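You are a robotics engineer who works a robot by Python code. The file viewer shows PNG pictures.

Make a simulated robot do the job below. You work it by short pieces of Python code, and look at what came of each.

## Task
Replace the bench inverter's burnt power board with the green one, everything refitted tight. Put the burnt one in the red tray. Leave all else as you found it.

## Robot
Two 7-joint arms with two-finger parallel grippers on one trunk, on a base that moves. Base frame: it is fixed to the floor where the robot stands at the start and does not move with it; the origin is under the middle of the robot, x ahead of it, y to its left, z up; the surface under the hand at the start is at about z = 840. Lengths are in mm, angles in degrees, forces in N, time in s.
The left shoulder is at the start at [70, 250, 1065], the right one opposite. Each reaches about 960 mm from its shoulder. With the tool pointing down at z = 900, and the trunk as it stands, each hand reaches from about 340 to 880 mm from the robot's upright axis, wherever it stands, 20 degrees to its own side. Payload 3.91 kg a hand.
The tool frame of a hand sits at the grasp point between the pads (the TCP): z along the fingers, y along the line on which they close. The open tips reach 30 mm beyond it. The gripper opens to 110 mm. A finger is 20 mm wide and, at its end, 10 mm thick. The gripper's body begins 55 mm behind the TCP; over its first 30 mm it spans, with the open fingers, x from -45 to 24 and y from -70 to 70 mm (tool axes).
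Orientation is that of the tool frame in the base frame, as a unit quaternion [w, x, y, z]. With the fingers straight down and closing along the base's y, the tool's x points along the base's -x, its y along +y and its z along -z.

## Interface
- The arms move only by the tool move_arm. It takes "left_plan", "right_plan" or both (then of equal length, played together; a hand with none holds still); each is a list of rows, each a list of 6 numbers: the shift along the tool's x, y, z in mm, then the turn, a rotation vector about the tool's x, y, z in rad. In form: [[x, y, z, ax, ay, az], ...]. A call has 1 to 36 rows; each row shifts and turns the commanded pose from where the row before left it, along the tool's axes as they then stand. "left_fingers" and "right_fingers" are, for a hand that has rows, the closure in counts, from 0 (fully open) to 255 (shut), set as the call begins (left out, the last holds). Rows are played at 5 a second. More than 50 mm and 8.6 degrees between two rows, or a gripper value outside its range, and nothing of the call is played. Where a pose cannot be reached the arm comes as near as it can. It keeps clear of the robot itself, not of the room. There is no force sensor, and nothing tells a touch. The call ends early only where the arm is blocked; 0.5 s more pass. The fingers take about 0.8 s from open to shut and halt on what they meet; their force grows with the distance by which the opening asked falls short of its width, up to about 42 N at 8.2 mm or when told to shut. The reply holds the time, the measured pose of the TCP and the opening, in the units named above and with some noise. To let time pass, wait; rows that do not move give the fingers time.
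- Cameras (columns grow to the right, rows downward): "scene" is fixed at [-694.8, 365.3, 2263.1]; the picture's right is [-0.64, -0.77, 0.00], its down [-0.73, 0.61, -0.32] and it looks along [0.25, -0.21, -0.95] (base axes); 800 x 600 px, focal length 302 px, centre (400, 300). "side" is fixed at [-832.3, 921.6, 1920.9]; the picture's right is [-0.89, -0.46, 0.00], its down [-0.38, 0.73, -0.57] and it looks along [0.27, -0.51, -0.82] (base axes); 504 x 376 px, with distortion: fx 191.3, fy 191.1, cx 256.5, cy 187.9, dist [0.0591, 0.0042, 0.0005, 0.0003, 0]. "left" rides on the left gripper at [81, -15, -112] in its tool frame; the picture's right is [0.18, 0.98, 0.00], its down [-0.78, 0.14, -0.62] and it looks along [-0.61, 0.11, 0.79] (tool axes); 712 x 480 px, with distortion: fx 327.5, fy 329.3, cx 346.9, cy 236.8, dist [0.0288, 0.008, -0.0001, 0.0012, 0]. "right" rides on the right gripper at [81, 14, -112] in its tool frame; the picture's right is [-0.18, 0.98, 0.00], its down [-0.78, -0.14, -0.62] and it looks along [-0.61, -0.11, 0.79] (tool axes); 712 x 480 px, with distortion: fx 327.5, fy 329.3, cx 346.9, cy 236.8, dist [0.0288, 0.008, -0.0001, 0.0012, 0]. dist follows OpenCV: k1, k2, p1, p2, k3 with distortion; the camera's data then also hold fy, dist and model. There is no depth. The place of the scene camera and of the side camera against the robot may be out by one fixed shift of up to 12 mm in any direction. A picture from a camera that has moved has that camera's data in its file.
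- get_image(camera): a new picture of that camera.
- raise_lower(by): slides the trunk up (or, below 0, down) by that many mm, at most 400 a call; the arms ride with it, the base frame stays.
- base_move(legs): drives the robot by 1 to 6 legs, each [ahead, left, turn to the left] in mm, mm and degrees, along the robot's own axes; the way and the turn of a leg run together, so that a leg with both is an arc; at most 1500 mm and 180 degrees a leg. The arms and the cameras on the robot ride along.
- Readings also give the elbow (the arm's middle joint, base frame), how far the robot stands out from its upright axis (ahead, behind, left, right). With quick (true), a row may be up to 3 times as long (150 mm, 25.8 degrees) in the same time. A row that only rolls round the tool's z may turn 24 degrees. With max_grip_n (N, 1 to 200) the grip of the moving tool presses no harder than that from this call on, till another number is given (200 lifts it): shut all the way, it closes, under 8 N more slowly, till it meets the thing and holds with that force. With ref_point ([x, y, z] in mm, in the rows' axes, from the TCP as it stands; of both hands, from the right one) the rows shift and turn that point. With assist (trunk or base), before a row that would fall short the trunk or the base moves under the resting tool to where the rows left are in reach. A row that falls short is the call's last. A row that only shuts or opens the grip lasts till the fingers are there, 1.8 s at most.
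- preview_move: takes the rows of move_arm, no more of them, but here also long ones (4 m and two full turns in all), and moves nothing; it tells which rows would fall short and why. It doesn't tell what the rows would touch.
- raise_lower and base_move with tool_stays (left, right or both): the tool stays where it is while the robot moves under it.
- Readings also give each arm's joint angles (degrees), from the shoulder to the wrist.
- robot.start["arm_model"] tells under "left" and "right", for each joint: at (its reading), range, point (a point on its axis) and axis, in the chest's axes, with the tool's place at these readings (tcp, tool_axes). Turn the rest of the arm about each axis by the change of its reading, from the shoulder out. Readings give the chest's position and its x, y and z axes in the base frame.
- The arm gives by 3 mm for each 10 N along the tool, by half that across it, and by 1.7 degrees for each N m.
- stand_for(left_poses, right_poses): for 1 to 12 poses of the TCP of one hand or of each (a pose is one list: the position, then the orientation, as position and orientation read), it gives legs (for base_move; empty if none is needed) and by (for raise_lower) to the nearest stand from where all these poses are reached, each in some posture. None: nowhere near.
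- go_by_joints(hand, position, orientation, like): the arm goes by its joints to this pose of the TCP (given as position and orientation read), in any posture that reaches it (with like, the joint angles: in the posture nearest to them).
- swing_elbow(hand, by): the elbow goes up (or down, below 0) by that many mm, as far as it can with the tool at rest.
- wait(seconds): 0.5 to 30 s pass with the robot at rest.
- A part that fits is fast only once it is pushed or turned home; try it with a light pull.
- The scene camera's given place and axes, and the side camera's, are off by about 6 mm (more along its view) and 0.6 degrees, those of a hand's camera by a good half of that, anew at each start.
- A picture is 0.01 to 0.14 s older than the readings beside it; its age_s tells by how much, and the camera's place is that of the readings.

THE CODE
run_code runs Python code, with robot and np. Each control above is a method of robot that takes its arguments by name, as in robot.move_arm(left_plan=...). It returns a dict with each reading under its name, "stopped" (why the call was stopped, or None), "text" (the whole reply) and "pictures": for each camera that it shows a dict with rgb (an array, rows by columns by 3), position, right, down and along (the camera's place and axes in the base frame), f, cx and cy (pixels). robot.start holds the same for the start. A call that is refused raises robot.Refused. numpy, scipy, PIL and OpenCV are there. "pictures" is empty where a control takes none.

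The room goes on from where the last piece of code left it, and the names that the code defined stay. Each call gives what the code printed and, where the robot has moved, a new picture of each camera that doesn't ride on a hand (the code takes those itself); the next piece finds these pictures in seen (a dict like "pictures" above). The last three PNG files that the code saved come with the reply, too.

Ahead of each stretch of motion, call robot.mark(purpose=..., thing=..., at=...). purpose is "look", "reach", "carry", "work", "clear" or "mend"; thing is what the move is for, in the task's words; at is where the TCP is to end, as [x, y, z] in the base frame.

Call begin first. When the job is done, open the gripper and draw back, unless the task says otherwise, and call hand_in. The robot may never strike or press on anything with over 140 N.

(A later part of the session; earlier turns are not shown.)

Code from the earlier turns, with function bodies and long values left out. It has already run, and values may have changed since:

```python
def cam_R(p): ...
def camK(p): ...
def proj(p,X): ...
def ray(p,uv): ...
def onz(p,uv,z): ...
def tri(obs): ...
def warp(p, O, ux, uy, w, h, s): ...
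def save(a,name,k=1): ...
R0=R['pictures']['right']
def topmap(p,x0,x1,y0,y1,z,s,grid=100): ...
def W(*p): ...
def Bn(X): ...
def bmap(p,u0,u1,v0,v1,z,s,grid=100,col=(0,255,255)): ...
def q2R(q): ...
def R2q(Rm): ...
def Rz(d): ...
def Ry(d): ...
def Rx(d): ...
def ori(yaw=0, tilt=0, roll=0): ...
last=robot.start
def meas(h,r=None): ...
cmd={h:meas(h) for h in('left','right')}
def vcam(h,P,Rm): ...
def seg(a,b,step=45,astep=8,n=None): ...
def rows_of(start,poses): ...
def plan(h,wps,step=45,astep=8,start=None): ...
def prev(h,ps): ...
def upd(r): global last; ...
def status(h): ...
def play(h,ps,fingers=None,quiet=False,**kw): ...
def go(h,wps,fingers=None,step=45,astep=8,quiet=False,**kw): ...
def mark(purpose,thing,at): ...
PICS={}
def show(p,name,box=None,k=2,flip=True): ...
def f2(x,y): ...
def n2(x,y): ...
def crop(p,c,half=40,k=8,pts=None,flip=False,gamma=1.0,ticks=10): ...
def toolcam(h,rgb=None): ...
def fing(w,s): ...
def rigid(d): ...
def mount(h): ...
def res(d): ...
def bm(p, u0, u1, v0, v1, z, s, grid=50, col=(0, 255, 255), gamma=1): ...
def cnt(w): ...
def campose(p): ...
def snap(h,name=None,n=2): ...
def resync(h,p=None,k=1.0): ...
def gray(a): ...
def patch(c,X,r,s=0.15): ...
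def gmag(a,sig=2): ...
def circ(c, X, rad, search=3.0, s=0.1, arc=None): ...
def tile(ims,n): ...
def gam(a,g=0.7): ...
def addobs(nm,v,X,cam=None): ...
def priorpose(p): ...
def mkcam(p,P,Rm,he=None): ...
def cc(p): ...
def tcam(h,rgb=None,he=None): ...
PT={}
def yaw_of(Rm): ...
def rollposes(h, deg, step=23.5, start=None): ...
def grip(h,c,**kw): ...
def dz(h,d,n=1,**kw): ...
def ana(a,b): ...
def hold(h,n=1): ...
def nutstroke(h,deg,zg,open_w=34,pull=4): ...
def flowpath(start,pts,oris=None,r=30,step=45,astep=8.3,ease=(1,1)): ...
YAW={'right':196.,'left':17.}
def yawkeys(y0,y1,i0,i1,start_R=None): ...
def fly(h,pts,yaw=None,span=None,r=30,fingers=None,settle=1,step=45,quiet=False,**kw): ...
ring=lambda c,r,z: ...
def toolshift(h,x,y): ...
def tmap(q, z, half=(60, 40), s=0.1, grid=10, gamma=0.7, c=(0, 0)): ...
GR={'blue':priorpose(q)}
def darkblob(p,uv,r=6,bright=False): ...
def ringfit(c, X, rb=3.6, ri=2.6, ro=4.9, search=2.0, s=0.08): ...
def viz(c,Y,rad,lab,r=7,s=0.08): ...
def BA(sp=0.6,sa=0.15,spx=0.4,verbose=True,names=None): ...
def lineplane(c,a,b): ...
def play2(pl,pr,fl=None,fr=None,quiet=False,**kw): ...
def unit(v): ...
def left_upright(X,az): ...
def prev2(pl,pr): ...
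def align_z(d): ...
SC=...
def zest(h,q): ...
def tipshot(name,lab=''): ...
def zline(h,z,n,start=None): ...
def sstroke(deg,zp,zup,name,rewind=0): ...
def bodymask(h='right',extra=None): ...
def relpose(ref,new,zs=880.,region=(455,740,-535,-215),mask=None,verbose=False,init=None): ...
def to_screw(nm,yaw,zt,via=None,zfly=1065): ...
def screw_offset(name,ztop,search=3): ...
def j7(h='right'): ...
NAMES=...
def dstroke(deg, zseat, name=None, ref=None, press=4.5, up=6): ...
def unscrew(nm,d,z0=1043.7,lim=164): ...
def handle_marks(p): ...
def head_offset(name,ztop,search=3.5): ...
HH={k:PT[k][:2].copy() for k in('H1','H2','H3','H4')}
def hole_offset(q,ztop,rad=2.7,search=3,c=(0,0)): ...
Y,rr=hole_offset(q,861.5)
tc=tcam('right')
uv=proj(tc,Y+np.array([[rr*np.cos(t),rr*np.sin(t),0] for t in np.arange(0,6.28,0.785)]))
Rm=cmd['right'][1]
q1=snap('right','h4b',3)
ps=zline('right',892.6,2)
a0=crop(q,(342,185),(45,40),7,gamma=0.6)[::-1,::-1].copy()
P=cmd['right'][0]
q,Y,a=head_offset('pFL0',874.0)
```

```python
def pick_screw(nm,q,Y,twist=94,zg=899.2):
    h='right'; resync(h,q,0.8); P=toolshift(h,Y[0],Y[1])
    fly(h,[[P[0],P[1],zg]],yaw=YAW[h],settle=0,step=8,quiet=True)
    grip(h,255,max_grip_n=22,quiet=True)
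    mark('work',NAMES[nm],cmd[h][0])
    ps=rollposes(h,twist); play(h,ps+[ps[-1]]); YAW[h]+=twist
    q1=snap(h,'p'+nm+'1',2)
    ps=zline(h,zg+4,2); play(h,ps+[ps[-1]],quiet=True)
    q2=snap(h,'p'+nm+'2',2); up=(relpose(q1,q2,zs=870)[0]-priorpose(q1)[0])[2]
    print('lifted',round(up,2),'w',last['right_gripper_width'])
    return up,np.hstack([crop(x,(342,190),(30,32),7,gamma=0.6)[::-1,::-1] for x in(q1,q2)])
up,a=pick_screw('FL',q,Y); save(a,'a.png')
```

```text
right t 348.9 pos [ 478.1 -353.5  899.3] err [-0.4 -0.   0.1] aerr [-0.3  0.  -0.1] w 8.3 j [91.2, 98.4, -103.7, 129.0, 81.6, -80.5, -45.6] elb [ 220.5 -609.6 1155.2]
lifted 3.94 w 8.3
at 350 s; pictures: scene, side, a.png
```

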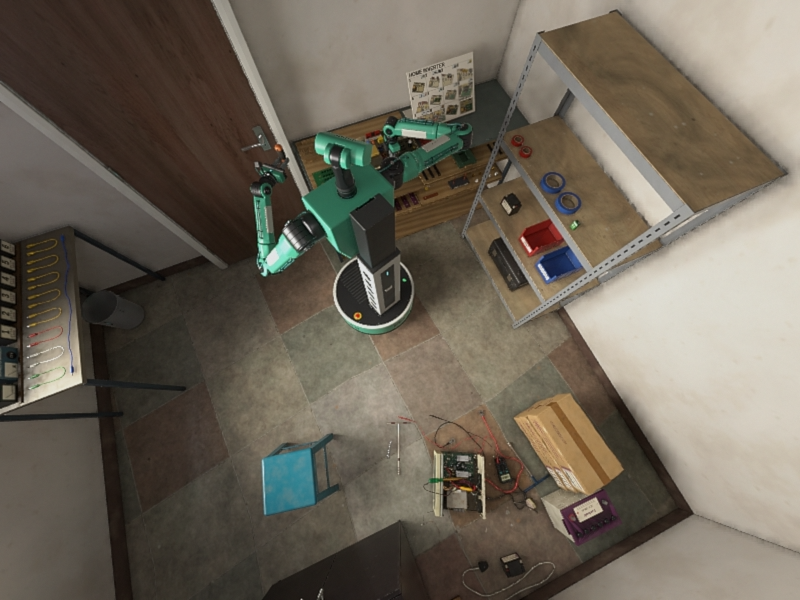

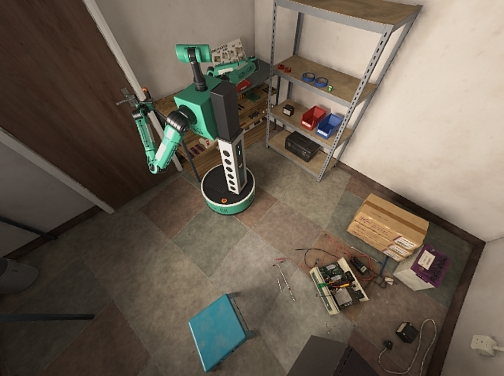

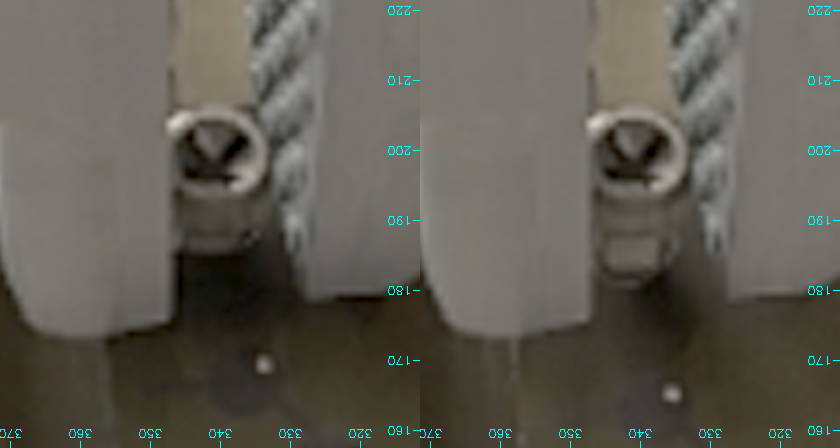

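```python
def to_hole(nm,hk,yaw=90):
    h='right'; mark('carry',NAMES[nm],[*HH[hk],893]); P=cmd[h][0]
    fly(h,[[P[0],P[1],975],[*HH[hk],975],[*HH[hk],912]],yaw=yaw,span=(1,2),r=30)
    q=snap(h,hk+'a',3); Y,rr=hole_offset(q,861.5,2.85)
    tc=tcam(h); uv=proj(tc,Y+np.array([[rr*np.cos(t),rr*np.sin(t),0] for t in np.arange(0,6.28,0.785)]))
    ref=proj(tc,[[2.45*np.cos(t),2.45*np.sin(t),39] for t in np.radians([-90,-45,0,45,90])]+[[4.2*np.cos(t),4.2*np.sin(t),25] for t in np.radians([-90,0,180])])
    return q,Y,crop(q,(342,190),(20,24),14,list(uv)+list(ref),gamma=0.6)[::-1,::-1].copy()
q,Y,a=to_hole('FL','H3'); save(a,'a.png')
```

```text
right t 353.8 pos [677.2  23.9 913. ] err [ 1.  -0.8  1. ] aerr [-0.4 -0.1 -0.2] w 8.3 j [91.2, 33.3, -100.6, 86.4, 91.3, -80.2, -19.7] elb [ 528.5 -315.3 1166.6]
hole in tool [-0.4  1.  50.9] 2.72
at 354 s; pictures: scene, side, a.png
```

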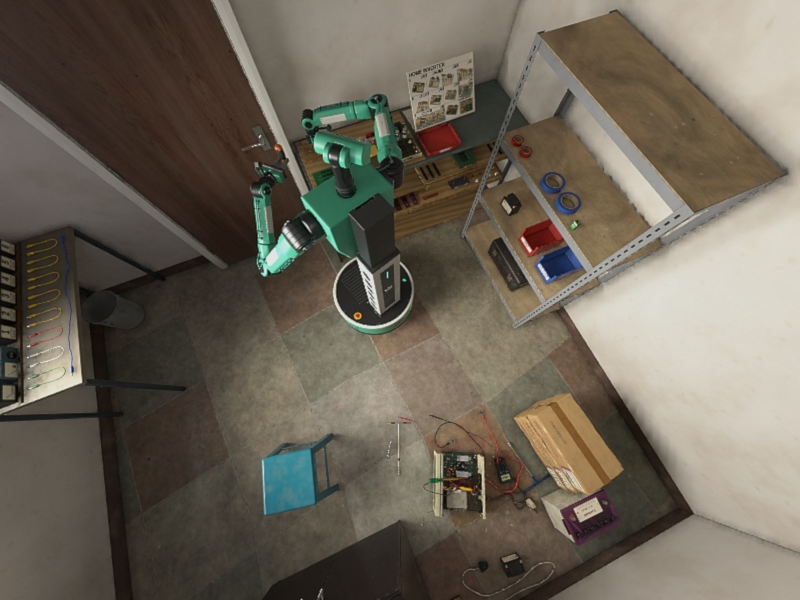

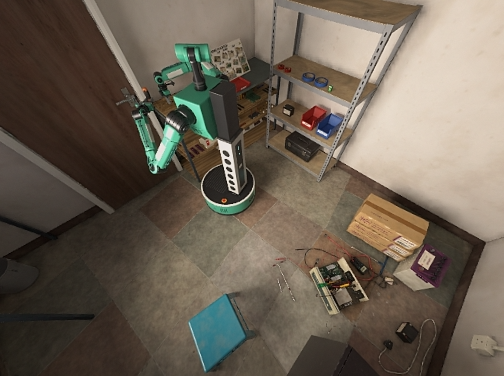

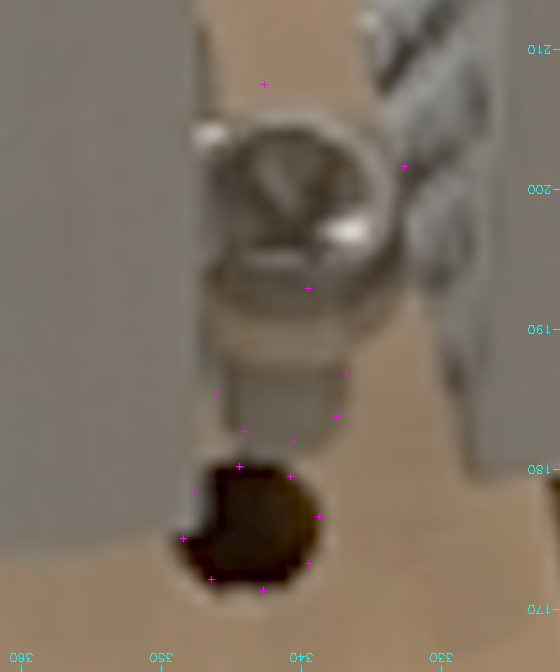

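```python
def drop_in(nm,hk,q,d):
    h='right'; resync(h,q,0.8); z0=cmd[h][0][2]; P=toolshift(h,d[0],d[1]); Rm=cmd[h][1]
    play(h,[(np.array([P[0],P[1],z]),Rm) for z in(907,903,901,899.5,897.5,897.5)],quiet=True)
    q1=snap(h,hk+'b',2); got=(relpose(q,q1,zs=855,region=(430,860,-220,140))[0]-priorpose(q)[0])[2]; print('descent',round(got,2),'asked',round(897.5-z0,2))
    a=crop(q1,(342,190),(30,32),7,gamma=0.6)[::-1,::-1].copy()
    if got-(897.5-z0)>1.5: return False,a
    play(h,zline(h,892.6,2)); mark('clear',NAMES[nm],cmd[h][0]); grip(h,cnt(16),quiet=True)
    q2=snap(h,hk+'c',2)
    return True,np.hstack([a,crop(q2,(342,190),(30,32),7,gamma=0.6)[::-1,::-1]])
def to_head(nm,yaw=0):
    mark('reach',NAMES[nm],[*SC[nm],899]); P=cmd['right'][0]
    fly('right',[[P[0],P[1],970],[*SC[nm],970],[*SC[nm],914]],yaw=yaw,span=(1,2),r=30)
    return head_offset('p'+nm+'0',874.0)
ok,a0=drop_in('FL','H3',q,(-0.6,1.0)); save(a0,'a.png')
if ok:
    q,Y,a=to_head('FR'); save(a,'b.png')
```

```text
descent -14.05 asked -14.8
right t 356.0 pos [677.2  24.5 892.5] err [ 1.   0.1 -0.1] aerr [ 0. -0. -0.] w 8.3 j [90.0, 33.0, -101.7, 86.1, 90.4, -78.4, -19.6] elb [ 530.3 -307.2 1162.4]
right t 361.3 pos [ 481.7 -505.8  913.2] err [ 2.6  0.2 -0.8] aerr [0.4 0.3 0.2] w 16.1 j [100.0, 112.0, -105.8, 115.0, 84.2, -85.6, 20.6] elb [ 125.8 -614.5 1134.6]
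pFR0 head in tool [ 2.  -0.1 40. ]
at 361 s; pictures: scene, side, a.png, b.png
```

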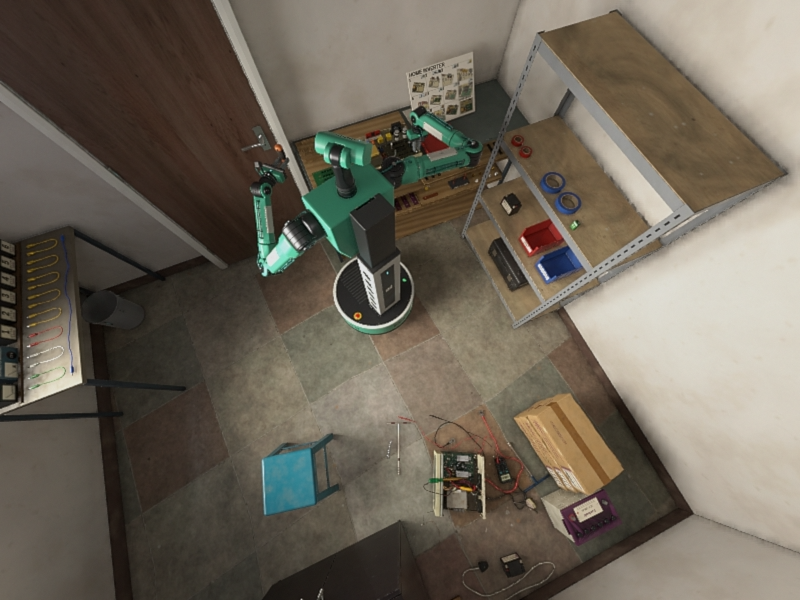

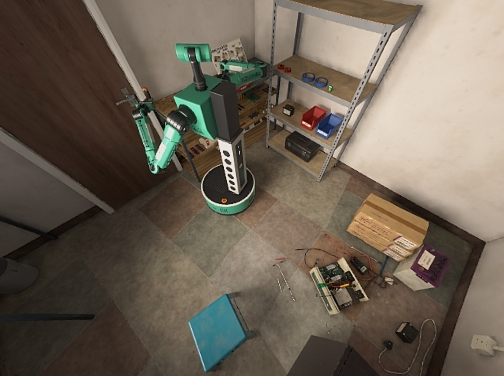

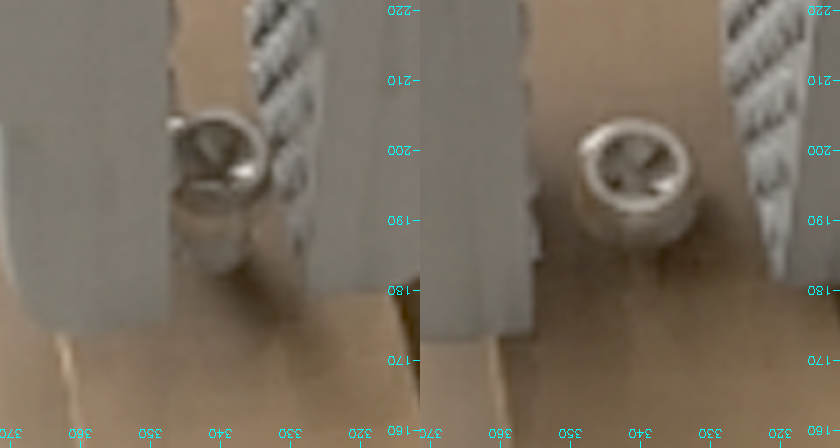

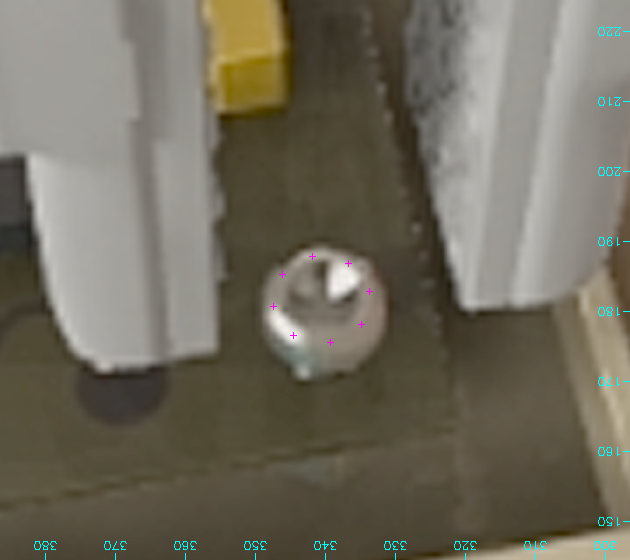

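```python
up,a=pick_screw('FR',q,Y); save(a,'a.png')
if up>3.2 and last['right_gripper_width']>6:
    q,Y,a=to_hole('FR','H2'); save(a,'b.png')
```

```text
right t 364.4 pos [ 479.7 -505.2  898.8] err [ 0.9  0.6 -0.4] aerr [-0.2 -0.3  0.2] w 8.1 j [97.3, 112.0, -106.4, 115.2, 83.1, -82.2, -73.1] elb [ 127.2 -618.5 1140.7]
lifted 0.18 w 8.1
at 367 s; pictures: scene, side, a.png
```

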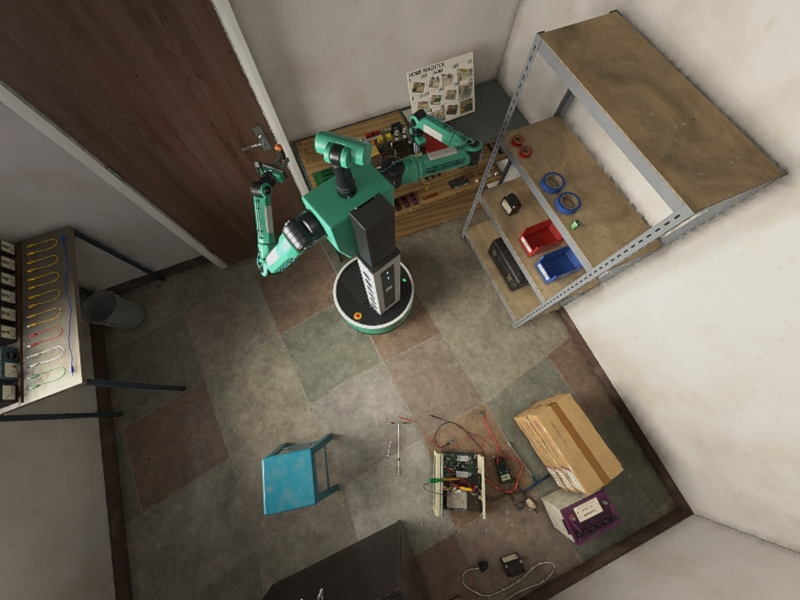

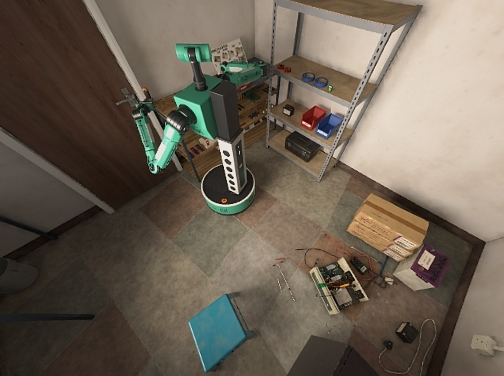

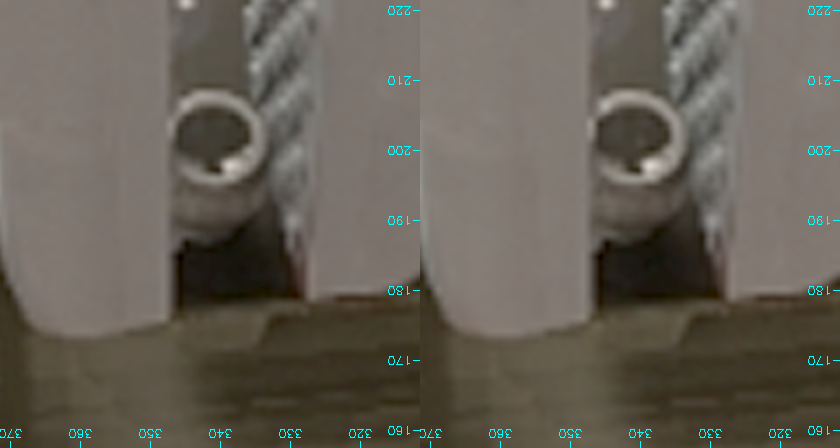

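```python
ps=rollposes('right',88); play('right',ps+[ps[-1]]); YAW['right']+=88
q=snap('right','pFR3',2); print(priorpose(q)[0],'before',priorpose(PICS['pFR1'])[0])
save(crop(q,(342,190),(30,32),7,gamma=0.6)[::-1,::-1].copy(),'a.png')
```

```text
right t 370.9 pos [ 478.2 -506.6  902.1] err [-0.5 -0.8 -1.1] aerr [-0.2 -0.2  0.2] w 8.1 j [93.3, 111.6, -102.7, 115.3, 84.4, -81.7, -160.9] elb [ 127.  -621.5 1147.3]
[ 478.5 -506.   901.7] before [ 479.  -506.   898.7]
at 371 s; pictures: scene, side, a.png
```

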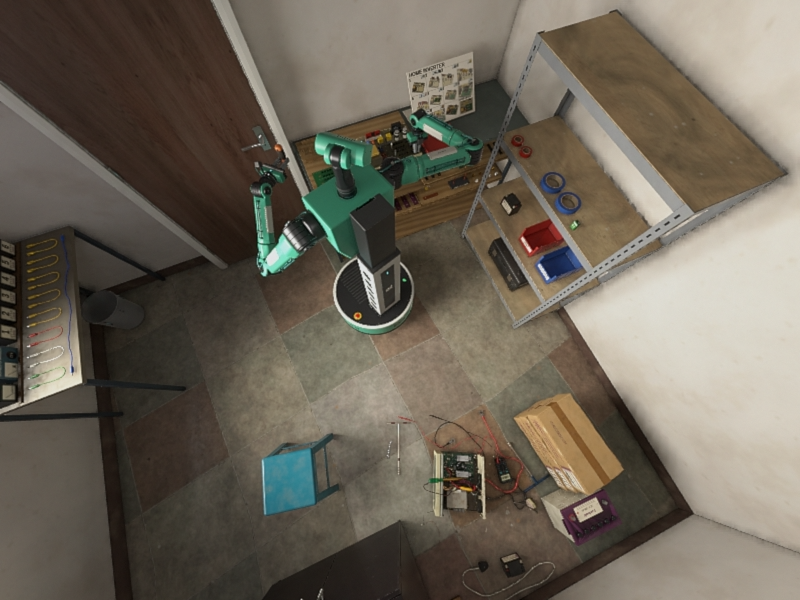

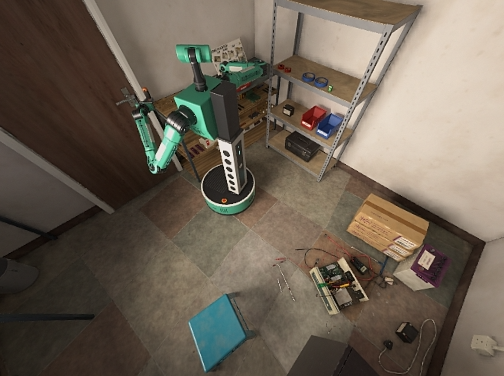

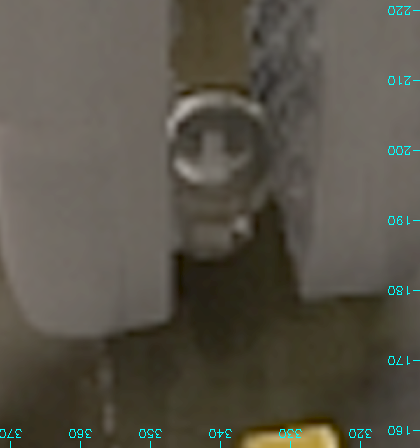

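```python
q,Y,a=to_hole('FR','H2'); save(a,'b.png')
```

```text
right t 375.8 pos [676.7  64.1 910.2] err [ 0.9 -0.4 -1.8] aerr [-0.  -0.3 -0.1] w 8.1 j [90.1, 28.2, -99.2, 82.6, 90.9, -81.0, -18.4] elb [ 535.1 -274.6 1159.6]
hole in tool [-0.1  0.1 48.5] 2.77
at 376 s; pictures: scene, side, b.png
```

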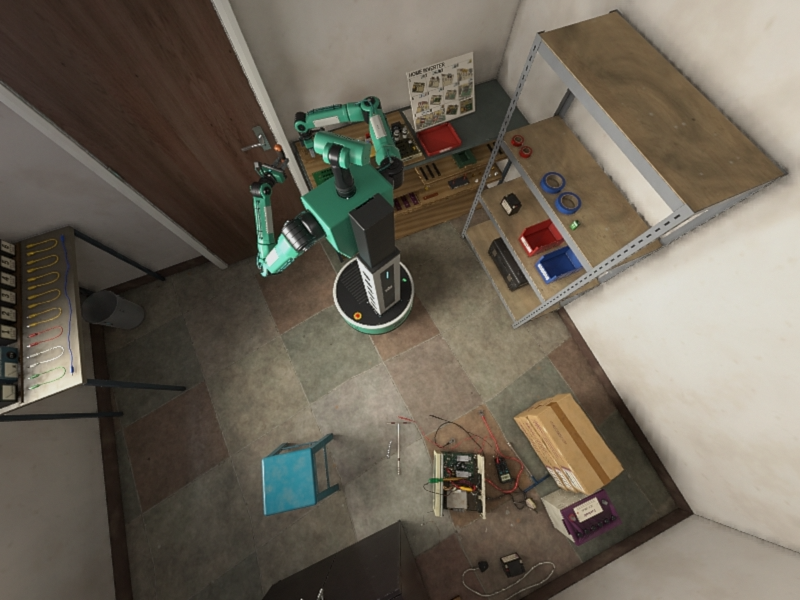

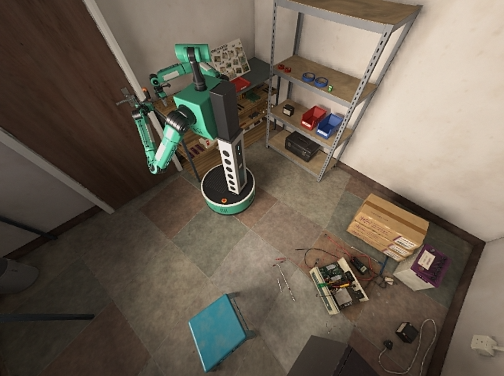

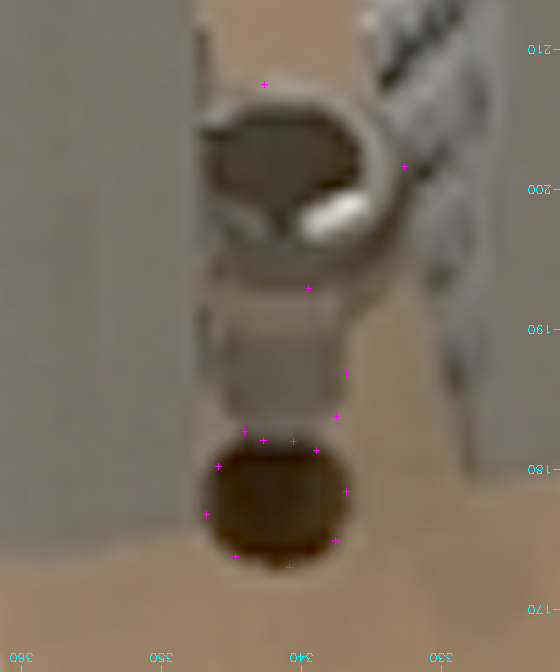

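```python
ok,a0=drop_in('FR','H2',q,(0.1,0.0)); save(a0,'a.png')
if ok:
    q,Y,a=to_head('BR'); save(a,'b.png')
```

```text
descent -13.71 asked -12.93
right t 379.4 pos [676.6  63.3 892.2] err [ 0.3 -0.9 -0.4] aerr [ 0.  -0.1  0. ] w 8.1 j [88.6, 28.0, -99.5, 82.2, 89.8, -79.7, -18.5] elb [ 537.1 -273.3 1150.1]
right t 386.1 pos [ 591.2 -506.6  914.5] err [ 0.1 -0.6  0.5] aerr [ 0.  -0.1  0.1] w 16.0 j [89.0, 96.1, -97.3, 98.3, 88.8, -81.6, 19.2] elb [ 235.2 -607.6 1159.4]
pBR0 head in tool [-0.1  0.6 40.4]
at 386 s; pictures: scene, side, a.png, b.png
```

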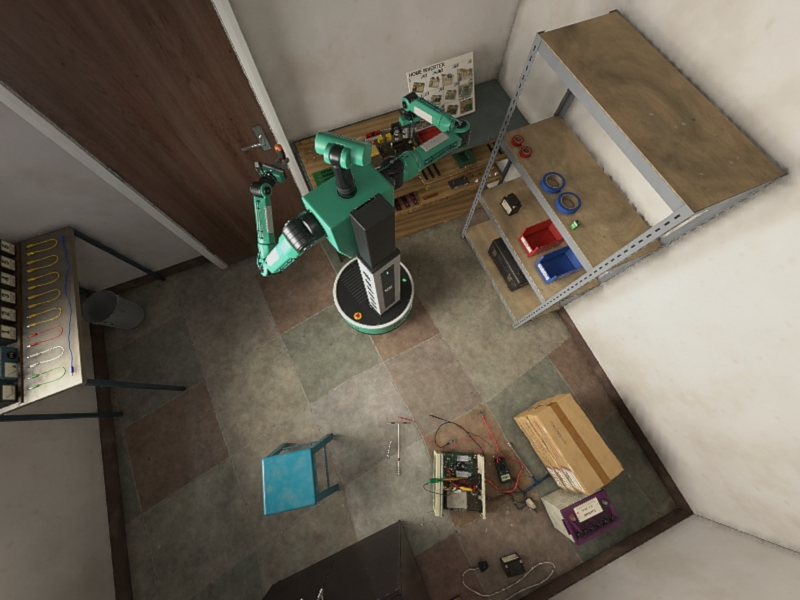

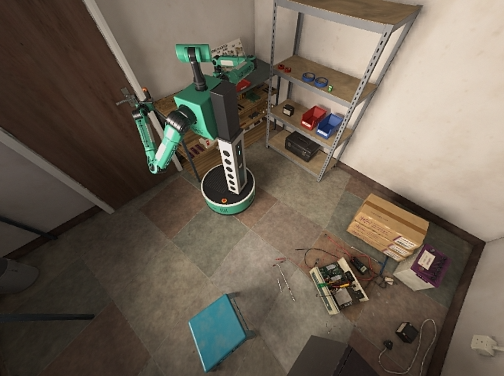

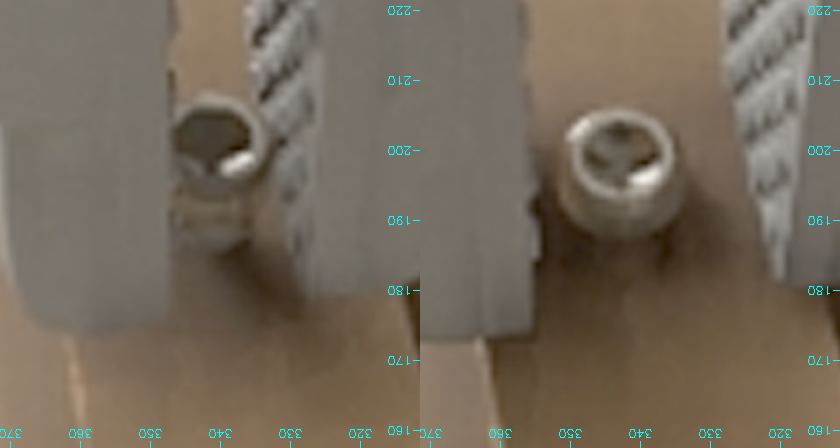

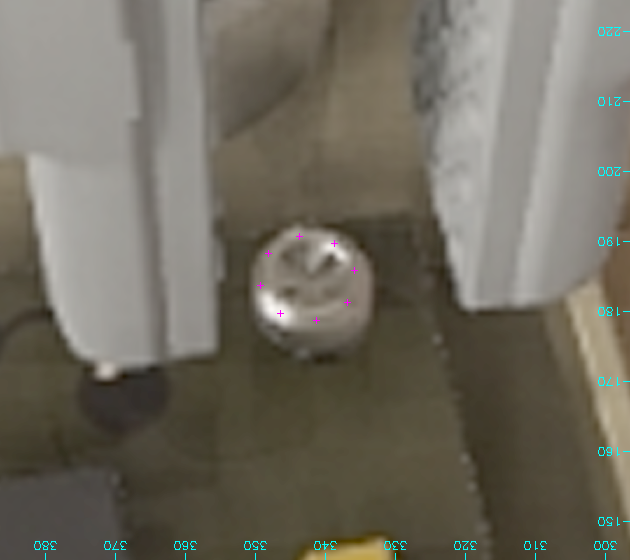

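```python
up,a=pick_screw('BR',q,Y); save(a,'a.png')
if up>3.2 and last['right_gripper_width']>6:
    q,Y,a=to_hole('BR','H1'); save(a,'b.png')
```

```text
right t 389.4 pos [ 590.8 -505.9  898.8] err [-0.6  0.  -0.4] aerr [-0.3  0.2  0.1] w 7.9 j [89.6, 95.4, -100.3, 97.8, 88.4, -79.6, -74.6] elb [ 242.  -606.5 1159.4]
lifted -0.0 w 7.9
at 391 s; pictures: scene, side, a.png
```

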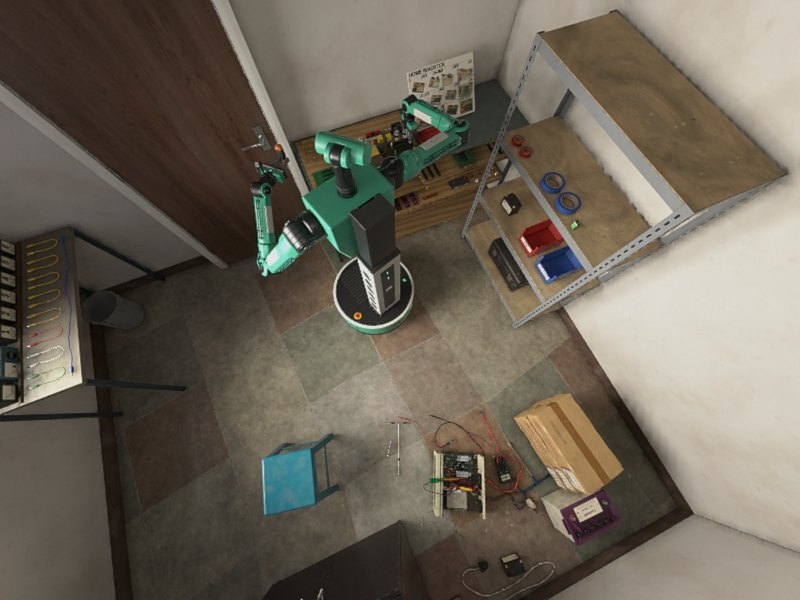

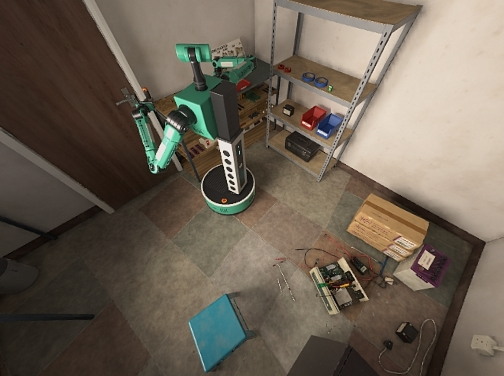

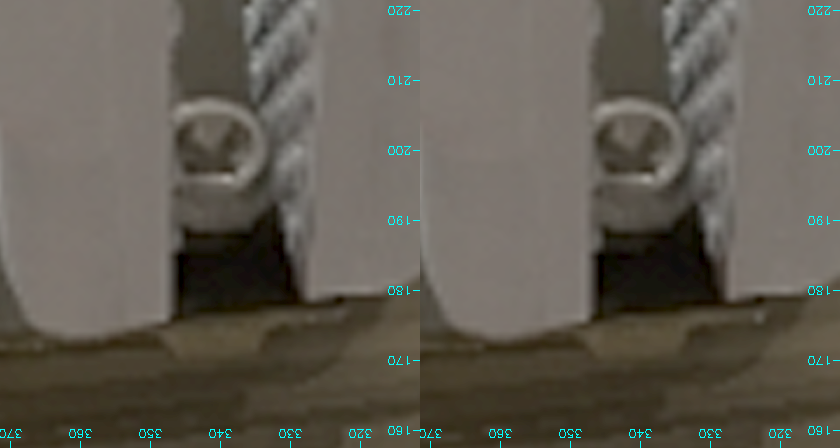

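```python
ps=rollposes('right',88); play('right',ps+[ps[-1]]); YAW['right']+=88
q=snap('right','pBR3',2); print(priorpose(q)[0],'before',priorpose(PICS['pBR1'])[0])
save(crop(q,(342,190),(30,32),7,gamma=0.6)[::-1,::-1].copy(),'a.png')
```

```text
right t 395.2 pos [ 592.  -505.9  899.3] err [ 0.5 -0.  -3.9] aerr [-0.   0.1  0.3] w 7.9 j [85.1, 95.5, -95.6, 98.0, 88.8, -79.6, -162.7] elb [ 237.4 -606.3 1161.4]
[ 591.6 -506.3  899. ] before [ 591.2 -505.9  898.3]
at 396 s; pictures: scene, side, a.png
```

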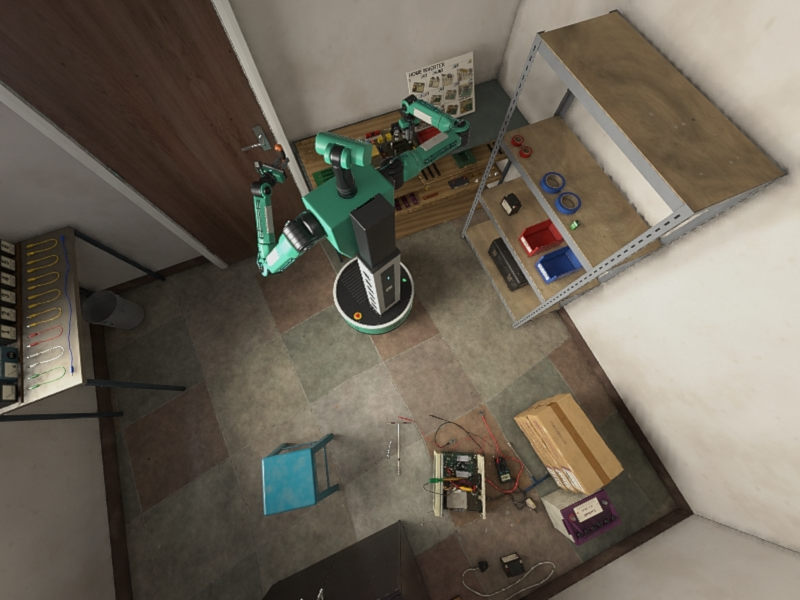

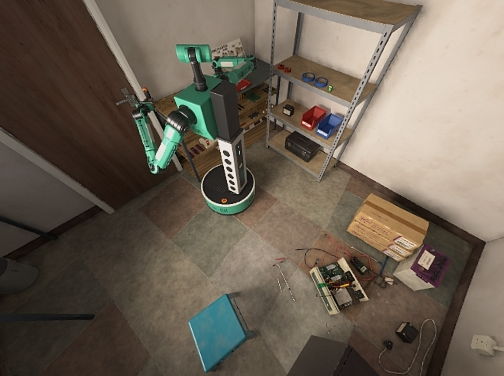

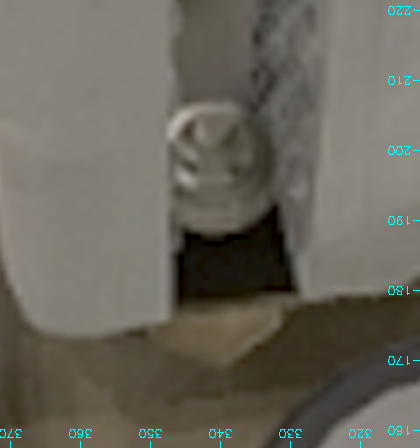

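```python
h='right'
play(h,zline(h,899.5,1),fingers=cnt(15),quiet=True)
ps=zline(h,910,2); ps+=rollposes(h,-272,start=ps[-1]); ps+=zline(h,899.4,2,ps[-1]); play(h,ps,quiet=True); YAW[h]-=272
grip(h,255,max_grip_n=22)
q1=snap(h,'pBR4',2)
ps=zline(h,902.6,1); ps+=rollposes(h,135,start=ps[-1]); play(h,ps+[ps[-1]]); YAW[h]+=135
q2=snap(h,'pBR5',2); print(priorpose(q1)[0],priorpose(q2)[0],YAW[h])
save(np.hstack([crop(x,(342,190),(30,32),7,gamma=0.6)[::-1,::-1] for x in(q1,q2)]),'a.png')
```

```text
right t 403.8 pos [ 592.8 -506.9  898.2] err [ 1.4 -1.  -1.2] aerr [-0.   0.2 -0.1] w 8.1 j [79.1, 95.5, -90.1, 97.7, 89.6, -79.1, 109.4] elb [ 237.4 -605.5 1163.4]
right t 405.7 pos [ 590.6 -505.2  901.1] err [-0.8  0.7 -1.5] aerr [-0.1  0.2  0.2] w 8.1 j [80.8, 95.6, -91.3, 97.9, 89.4, -79.7, -25.8] elb [ 237.9 -607.3 1160.2]
[ 592.3 -506.4  898.4] [ 591.  -505.1  901.2] 45
at 406 s; pictures: scene, side, a.png
```

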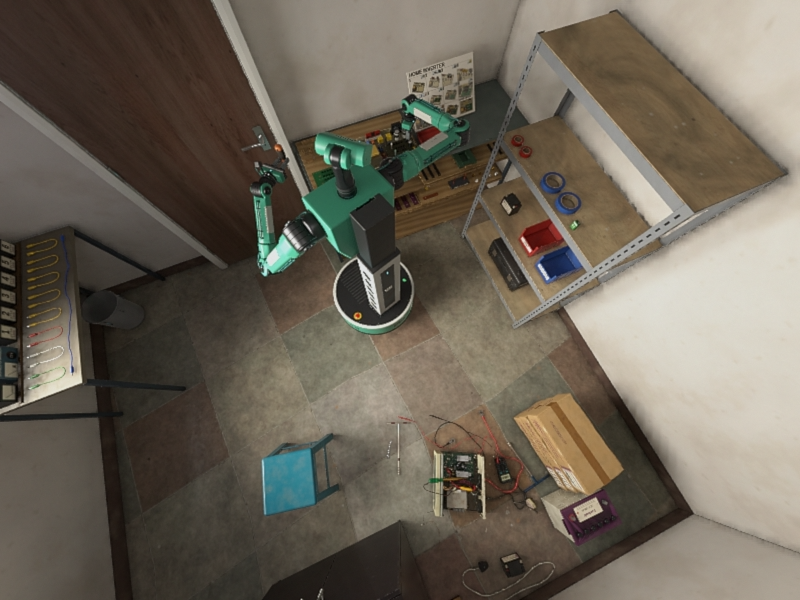

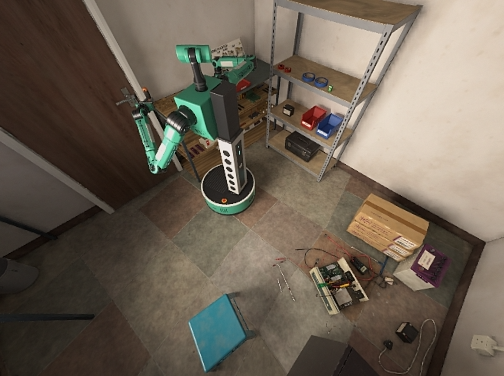

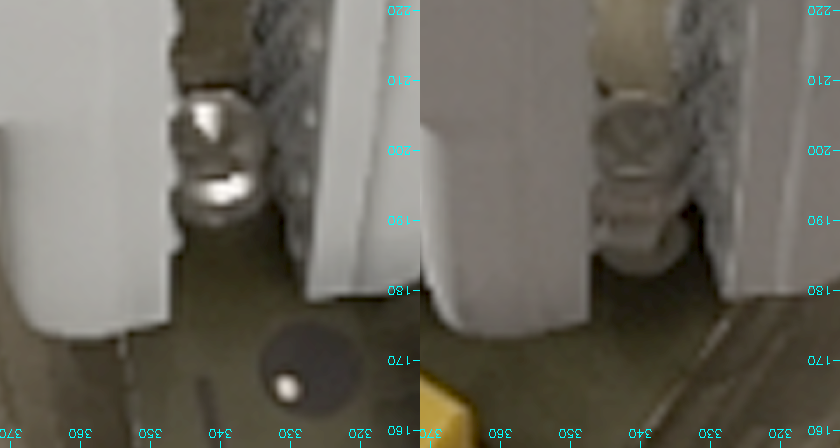

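```python
q,Y,a=to_hole('BR','H1',yaw=45); save(a,'b.png')
```

```text
right t 410.6 pos [676.1 104.2 910.9] err [ 0.4 -0.  -1.1] aerr [-0.1  0.2 -0.1] w 8.1 j [82.8, 22.9, -87.9, 77.5, 83.7, -87.9, 26.6] elb [ 537.  -240.  1117.3]
hole in tool [-0.   0.1 49.3] 2.82
at 411 s; pictures: scene, side, b.png
```

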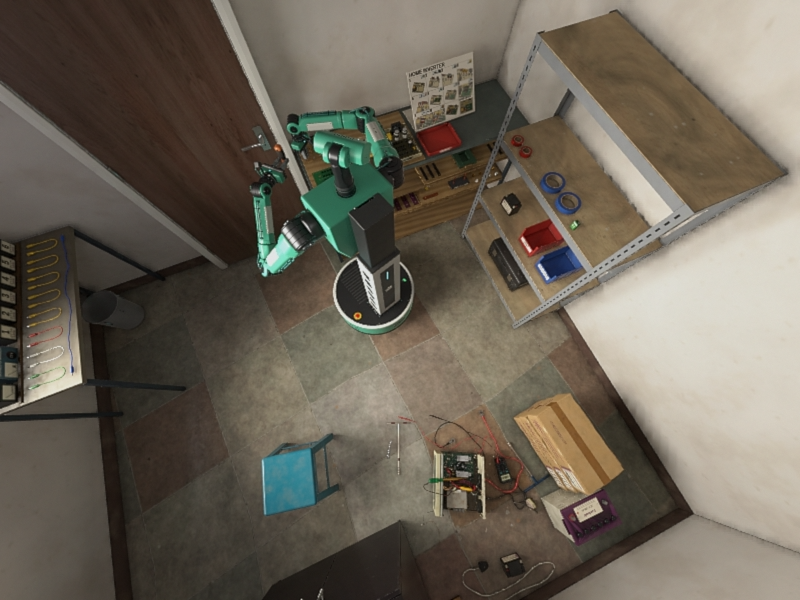

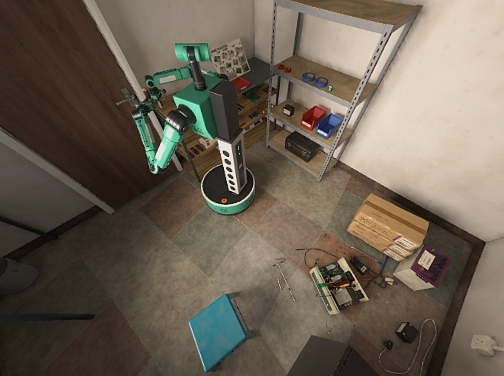

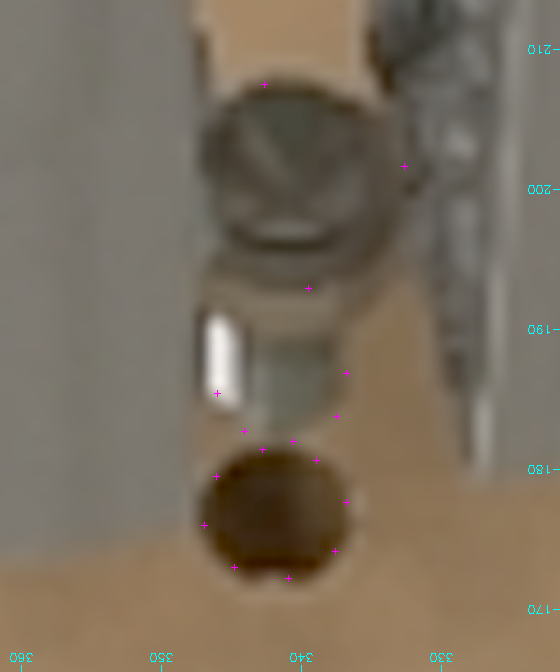

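```python
ok,a0=drop_in('BR','H1',q,(0.2,-0.15)); save(a0,'a.png')
if ok:
    C=PT['cap'][:2]; mark('reach','burnt power board',[*C,903]); P=cmd['right'][0]
    ps=flowpath(cmd['right'],[[P[0],P[1],972],[*C,972],[*C,937]],yawkeys(45,0,1,2),r=30)
    play('right',ps[:3],quiet=True); play('right',ps[3:]+[ps[-1]],fingers=cnt(34)); YAW['right']=0
    q=snap('right','bb0',3); show(q,'b.png')
    Y,rr=circ(tcam('right',q['rgb']),np.array([0,0,priorpose(q)[0][2]-897.7]),9.1,3); print(Y,rr)
```

```text
descent -14.19 asked -13.52
right t 412.7 pos [676.1 104.5 893.6] err [-0.1  0.4  1. ] aerr [-0.   0.1  0. ] w 8.1 j [81.4, 22.8, -88.3, 77.1, 82.6, -86.7, 26.4] elb [ 532.8 -243.3 1111.4]
right t 419.2 pos [ 537.2 -488.5  935.8] err [ 2.  -0.6 -1.2] aerr [ 0.  -0.1  0.2] w 34.2 j [82.2, 103.0, -89.4, 109.5, 89.3, -82.6, 23.3] elb [ 190.2 -615.4 1175.3]
[ 2.1  0.4 38. ] 9.100853454978711
at 419 s; pictures: scene, side, a.png, b.png
```

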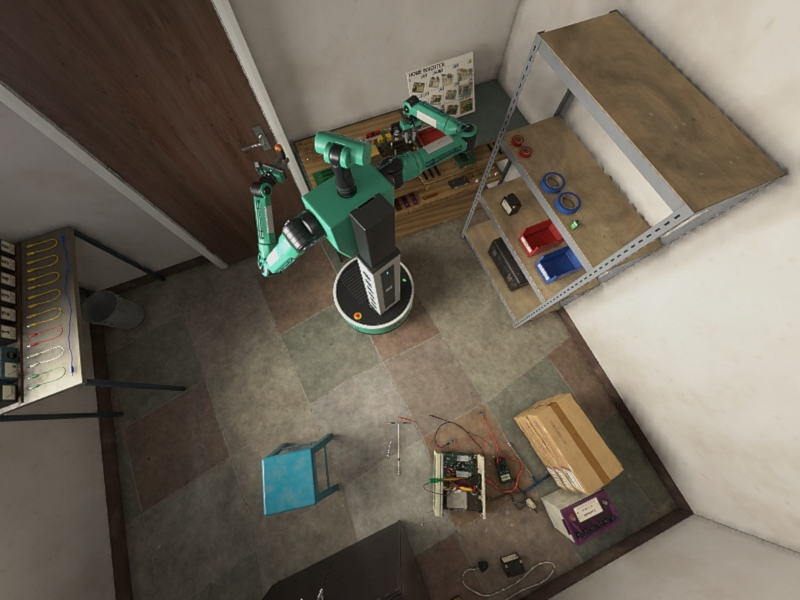

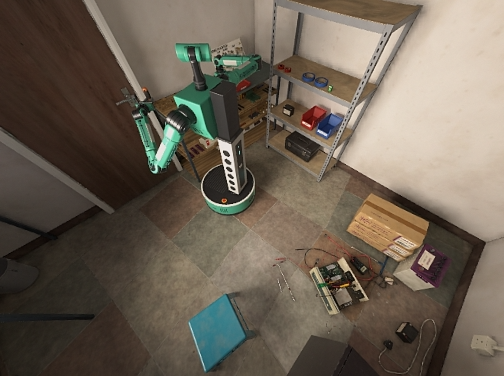

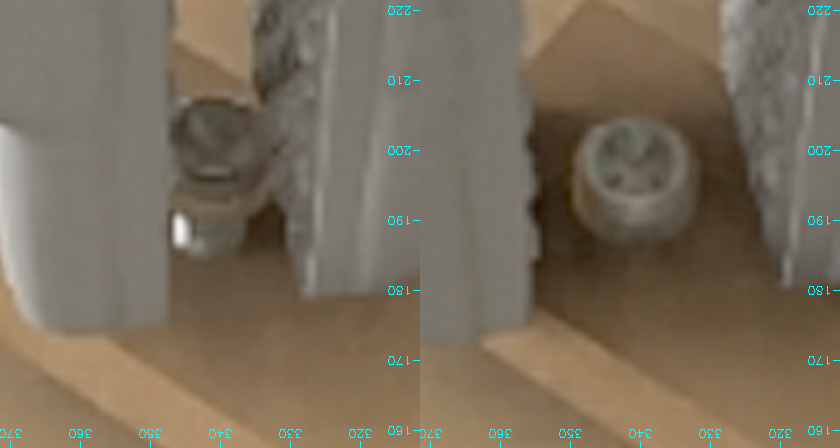

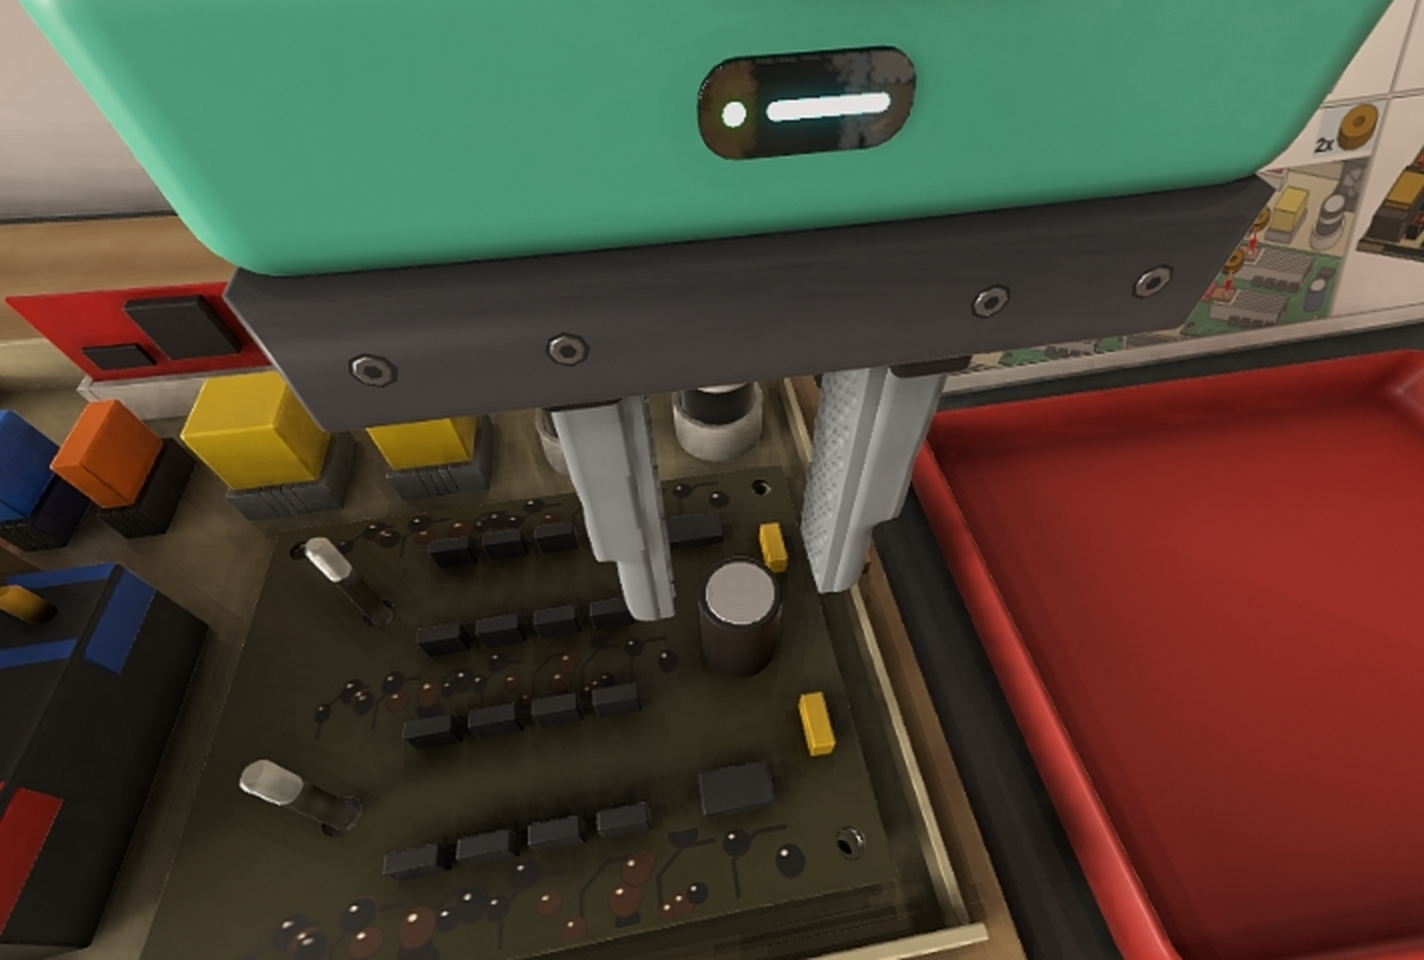

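```python
print('tray back-left rim',tri([(cc(PICS['inv1']),f2(1020,420)),(cc(R0),n2(355,245))]))
PICS['sheet']['meas']=campose(PICS['sheet'])
print('tray back-right rim',tri([(cc(PICS['inv1']),f2(1368,370)),(cc(PICS['sheet']),f2(866,772))]))
sc=dict(seen['scene']); sc.update(position=Bn(sc['position']),right=Bn(sc['right']),down=Bn(sc['down']),along=Bn(sc['along']))
save(np.hstack([bm(cc(PICS['inv1']),400,660,-820,-520,860,0.5,20),bm(dict(sc,rgb=seen['scene']['rgb']),400,660,-820,-520,860,0.5,20)]),'a.png')
resync('right',q,0.8); P=toolshift('right',Y[0],Y[1])
fly('right',[[P[0],P[1],925],[P[0],P[1],903]],yaw=0,settle=0,quiet=True,r=8)
grip('right',255,max_grip_n=200)
q1=snap('right','bb1',3); GR['board']=priorpose(q1)
mark('carry','burnt power board',[520,-720,890])
ps=zline('right',918,4); play('right',ps+[ps[-1]])
q2=snap('right','bb2',3); show(q2,'b.png')
```

```text
tray back-left rim (array([ 609.1, -566.2,  868.4]), [0.81, 0.81])
tray back-right rim (array([ 620.7, -790.1,  855.1]), [0.84, 0.84])
right t 420.7 pos [ 534.4 -487.6  904.2] err [ 0.2 -0.   1.2] aerr [ 0.1  0.1 -0.2] w 21.0 j [79.6, 102.3, -92.2, 109.2, 87.9, -77.4, 24.3] elb [ 193.9 -616.  1175.7]
right t 422.0 pos [ 533.7 -487.   920. ] err [-0.5  0.5  2. ] aerr [ 0.  -0.1 -0.4] w 21.0 j [80.1, 102.8, -90.3, 109.7, 88.6, -79.8, 24.2] elb [ 189.3 -611.4 1177.3]
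at 422 s; pictures: scene, side, a.png, b.png
```

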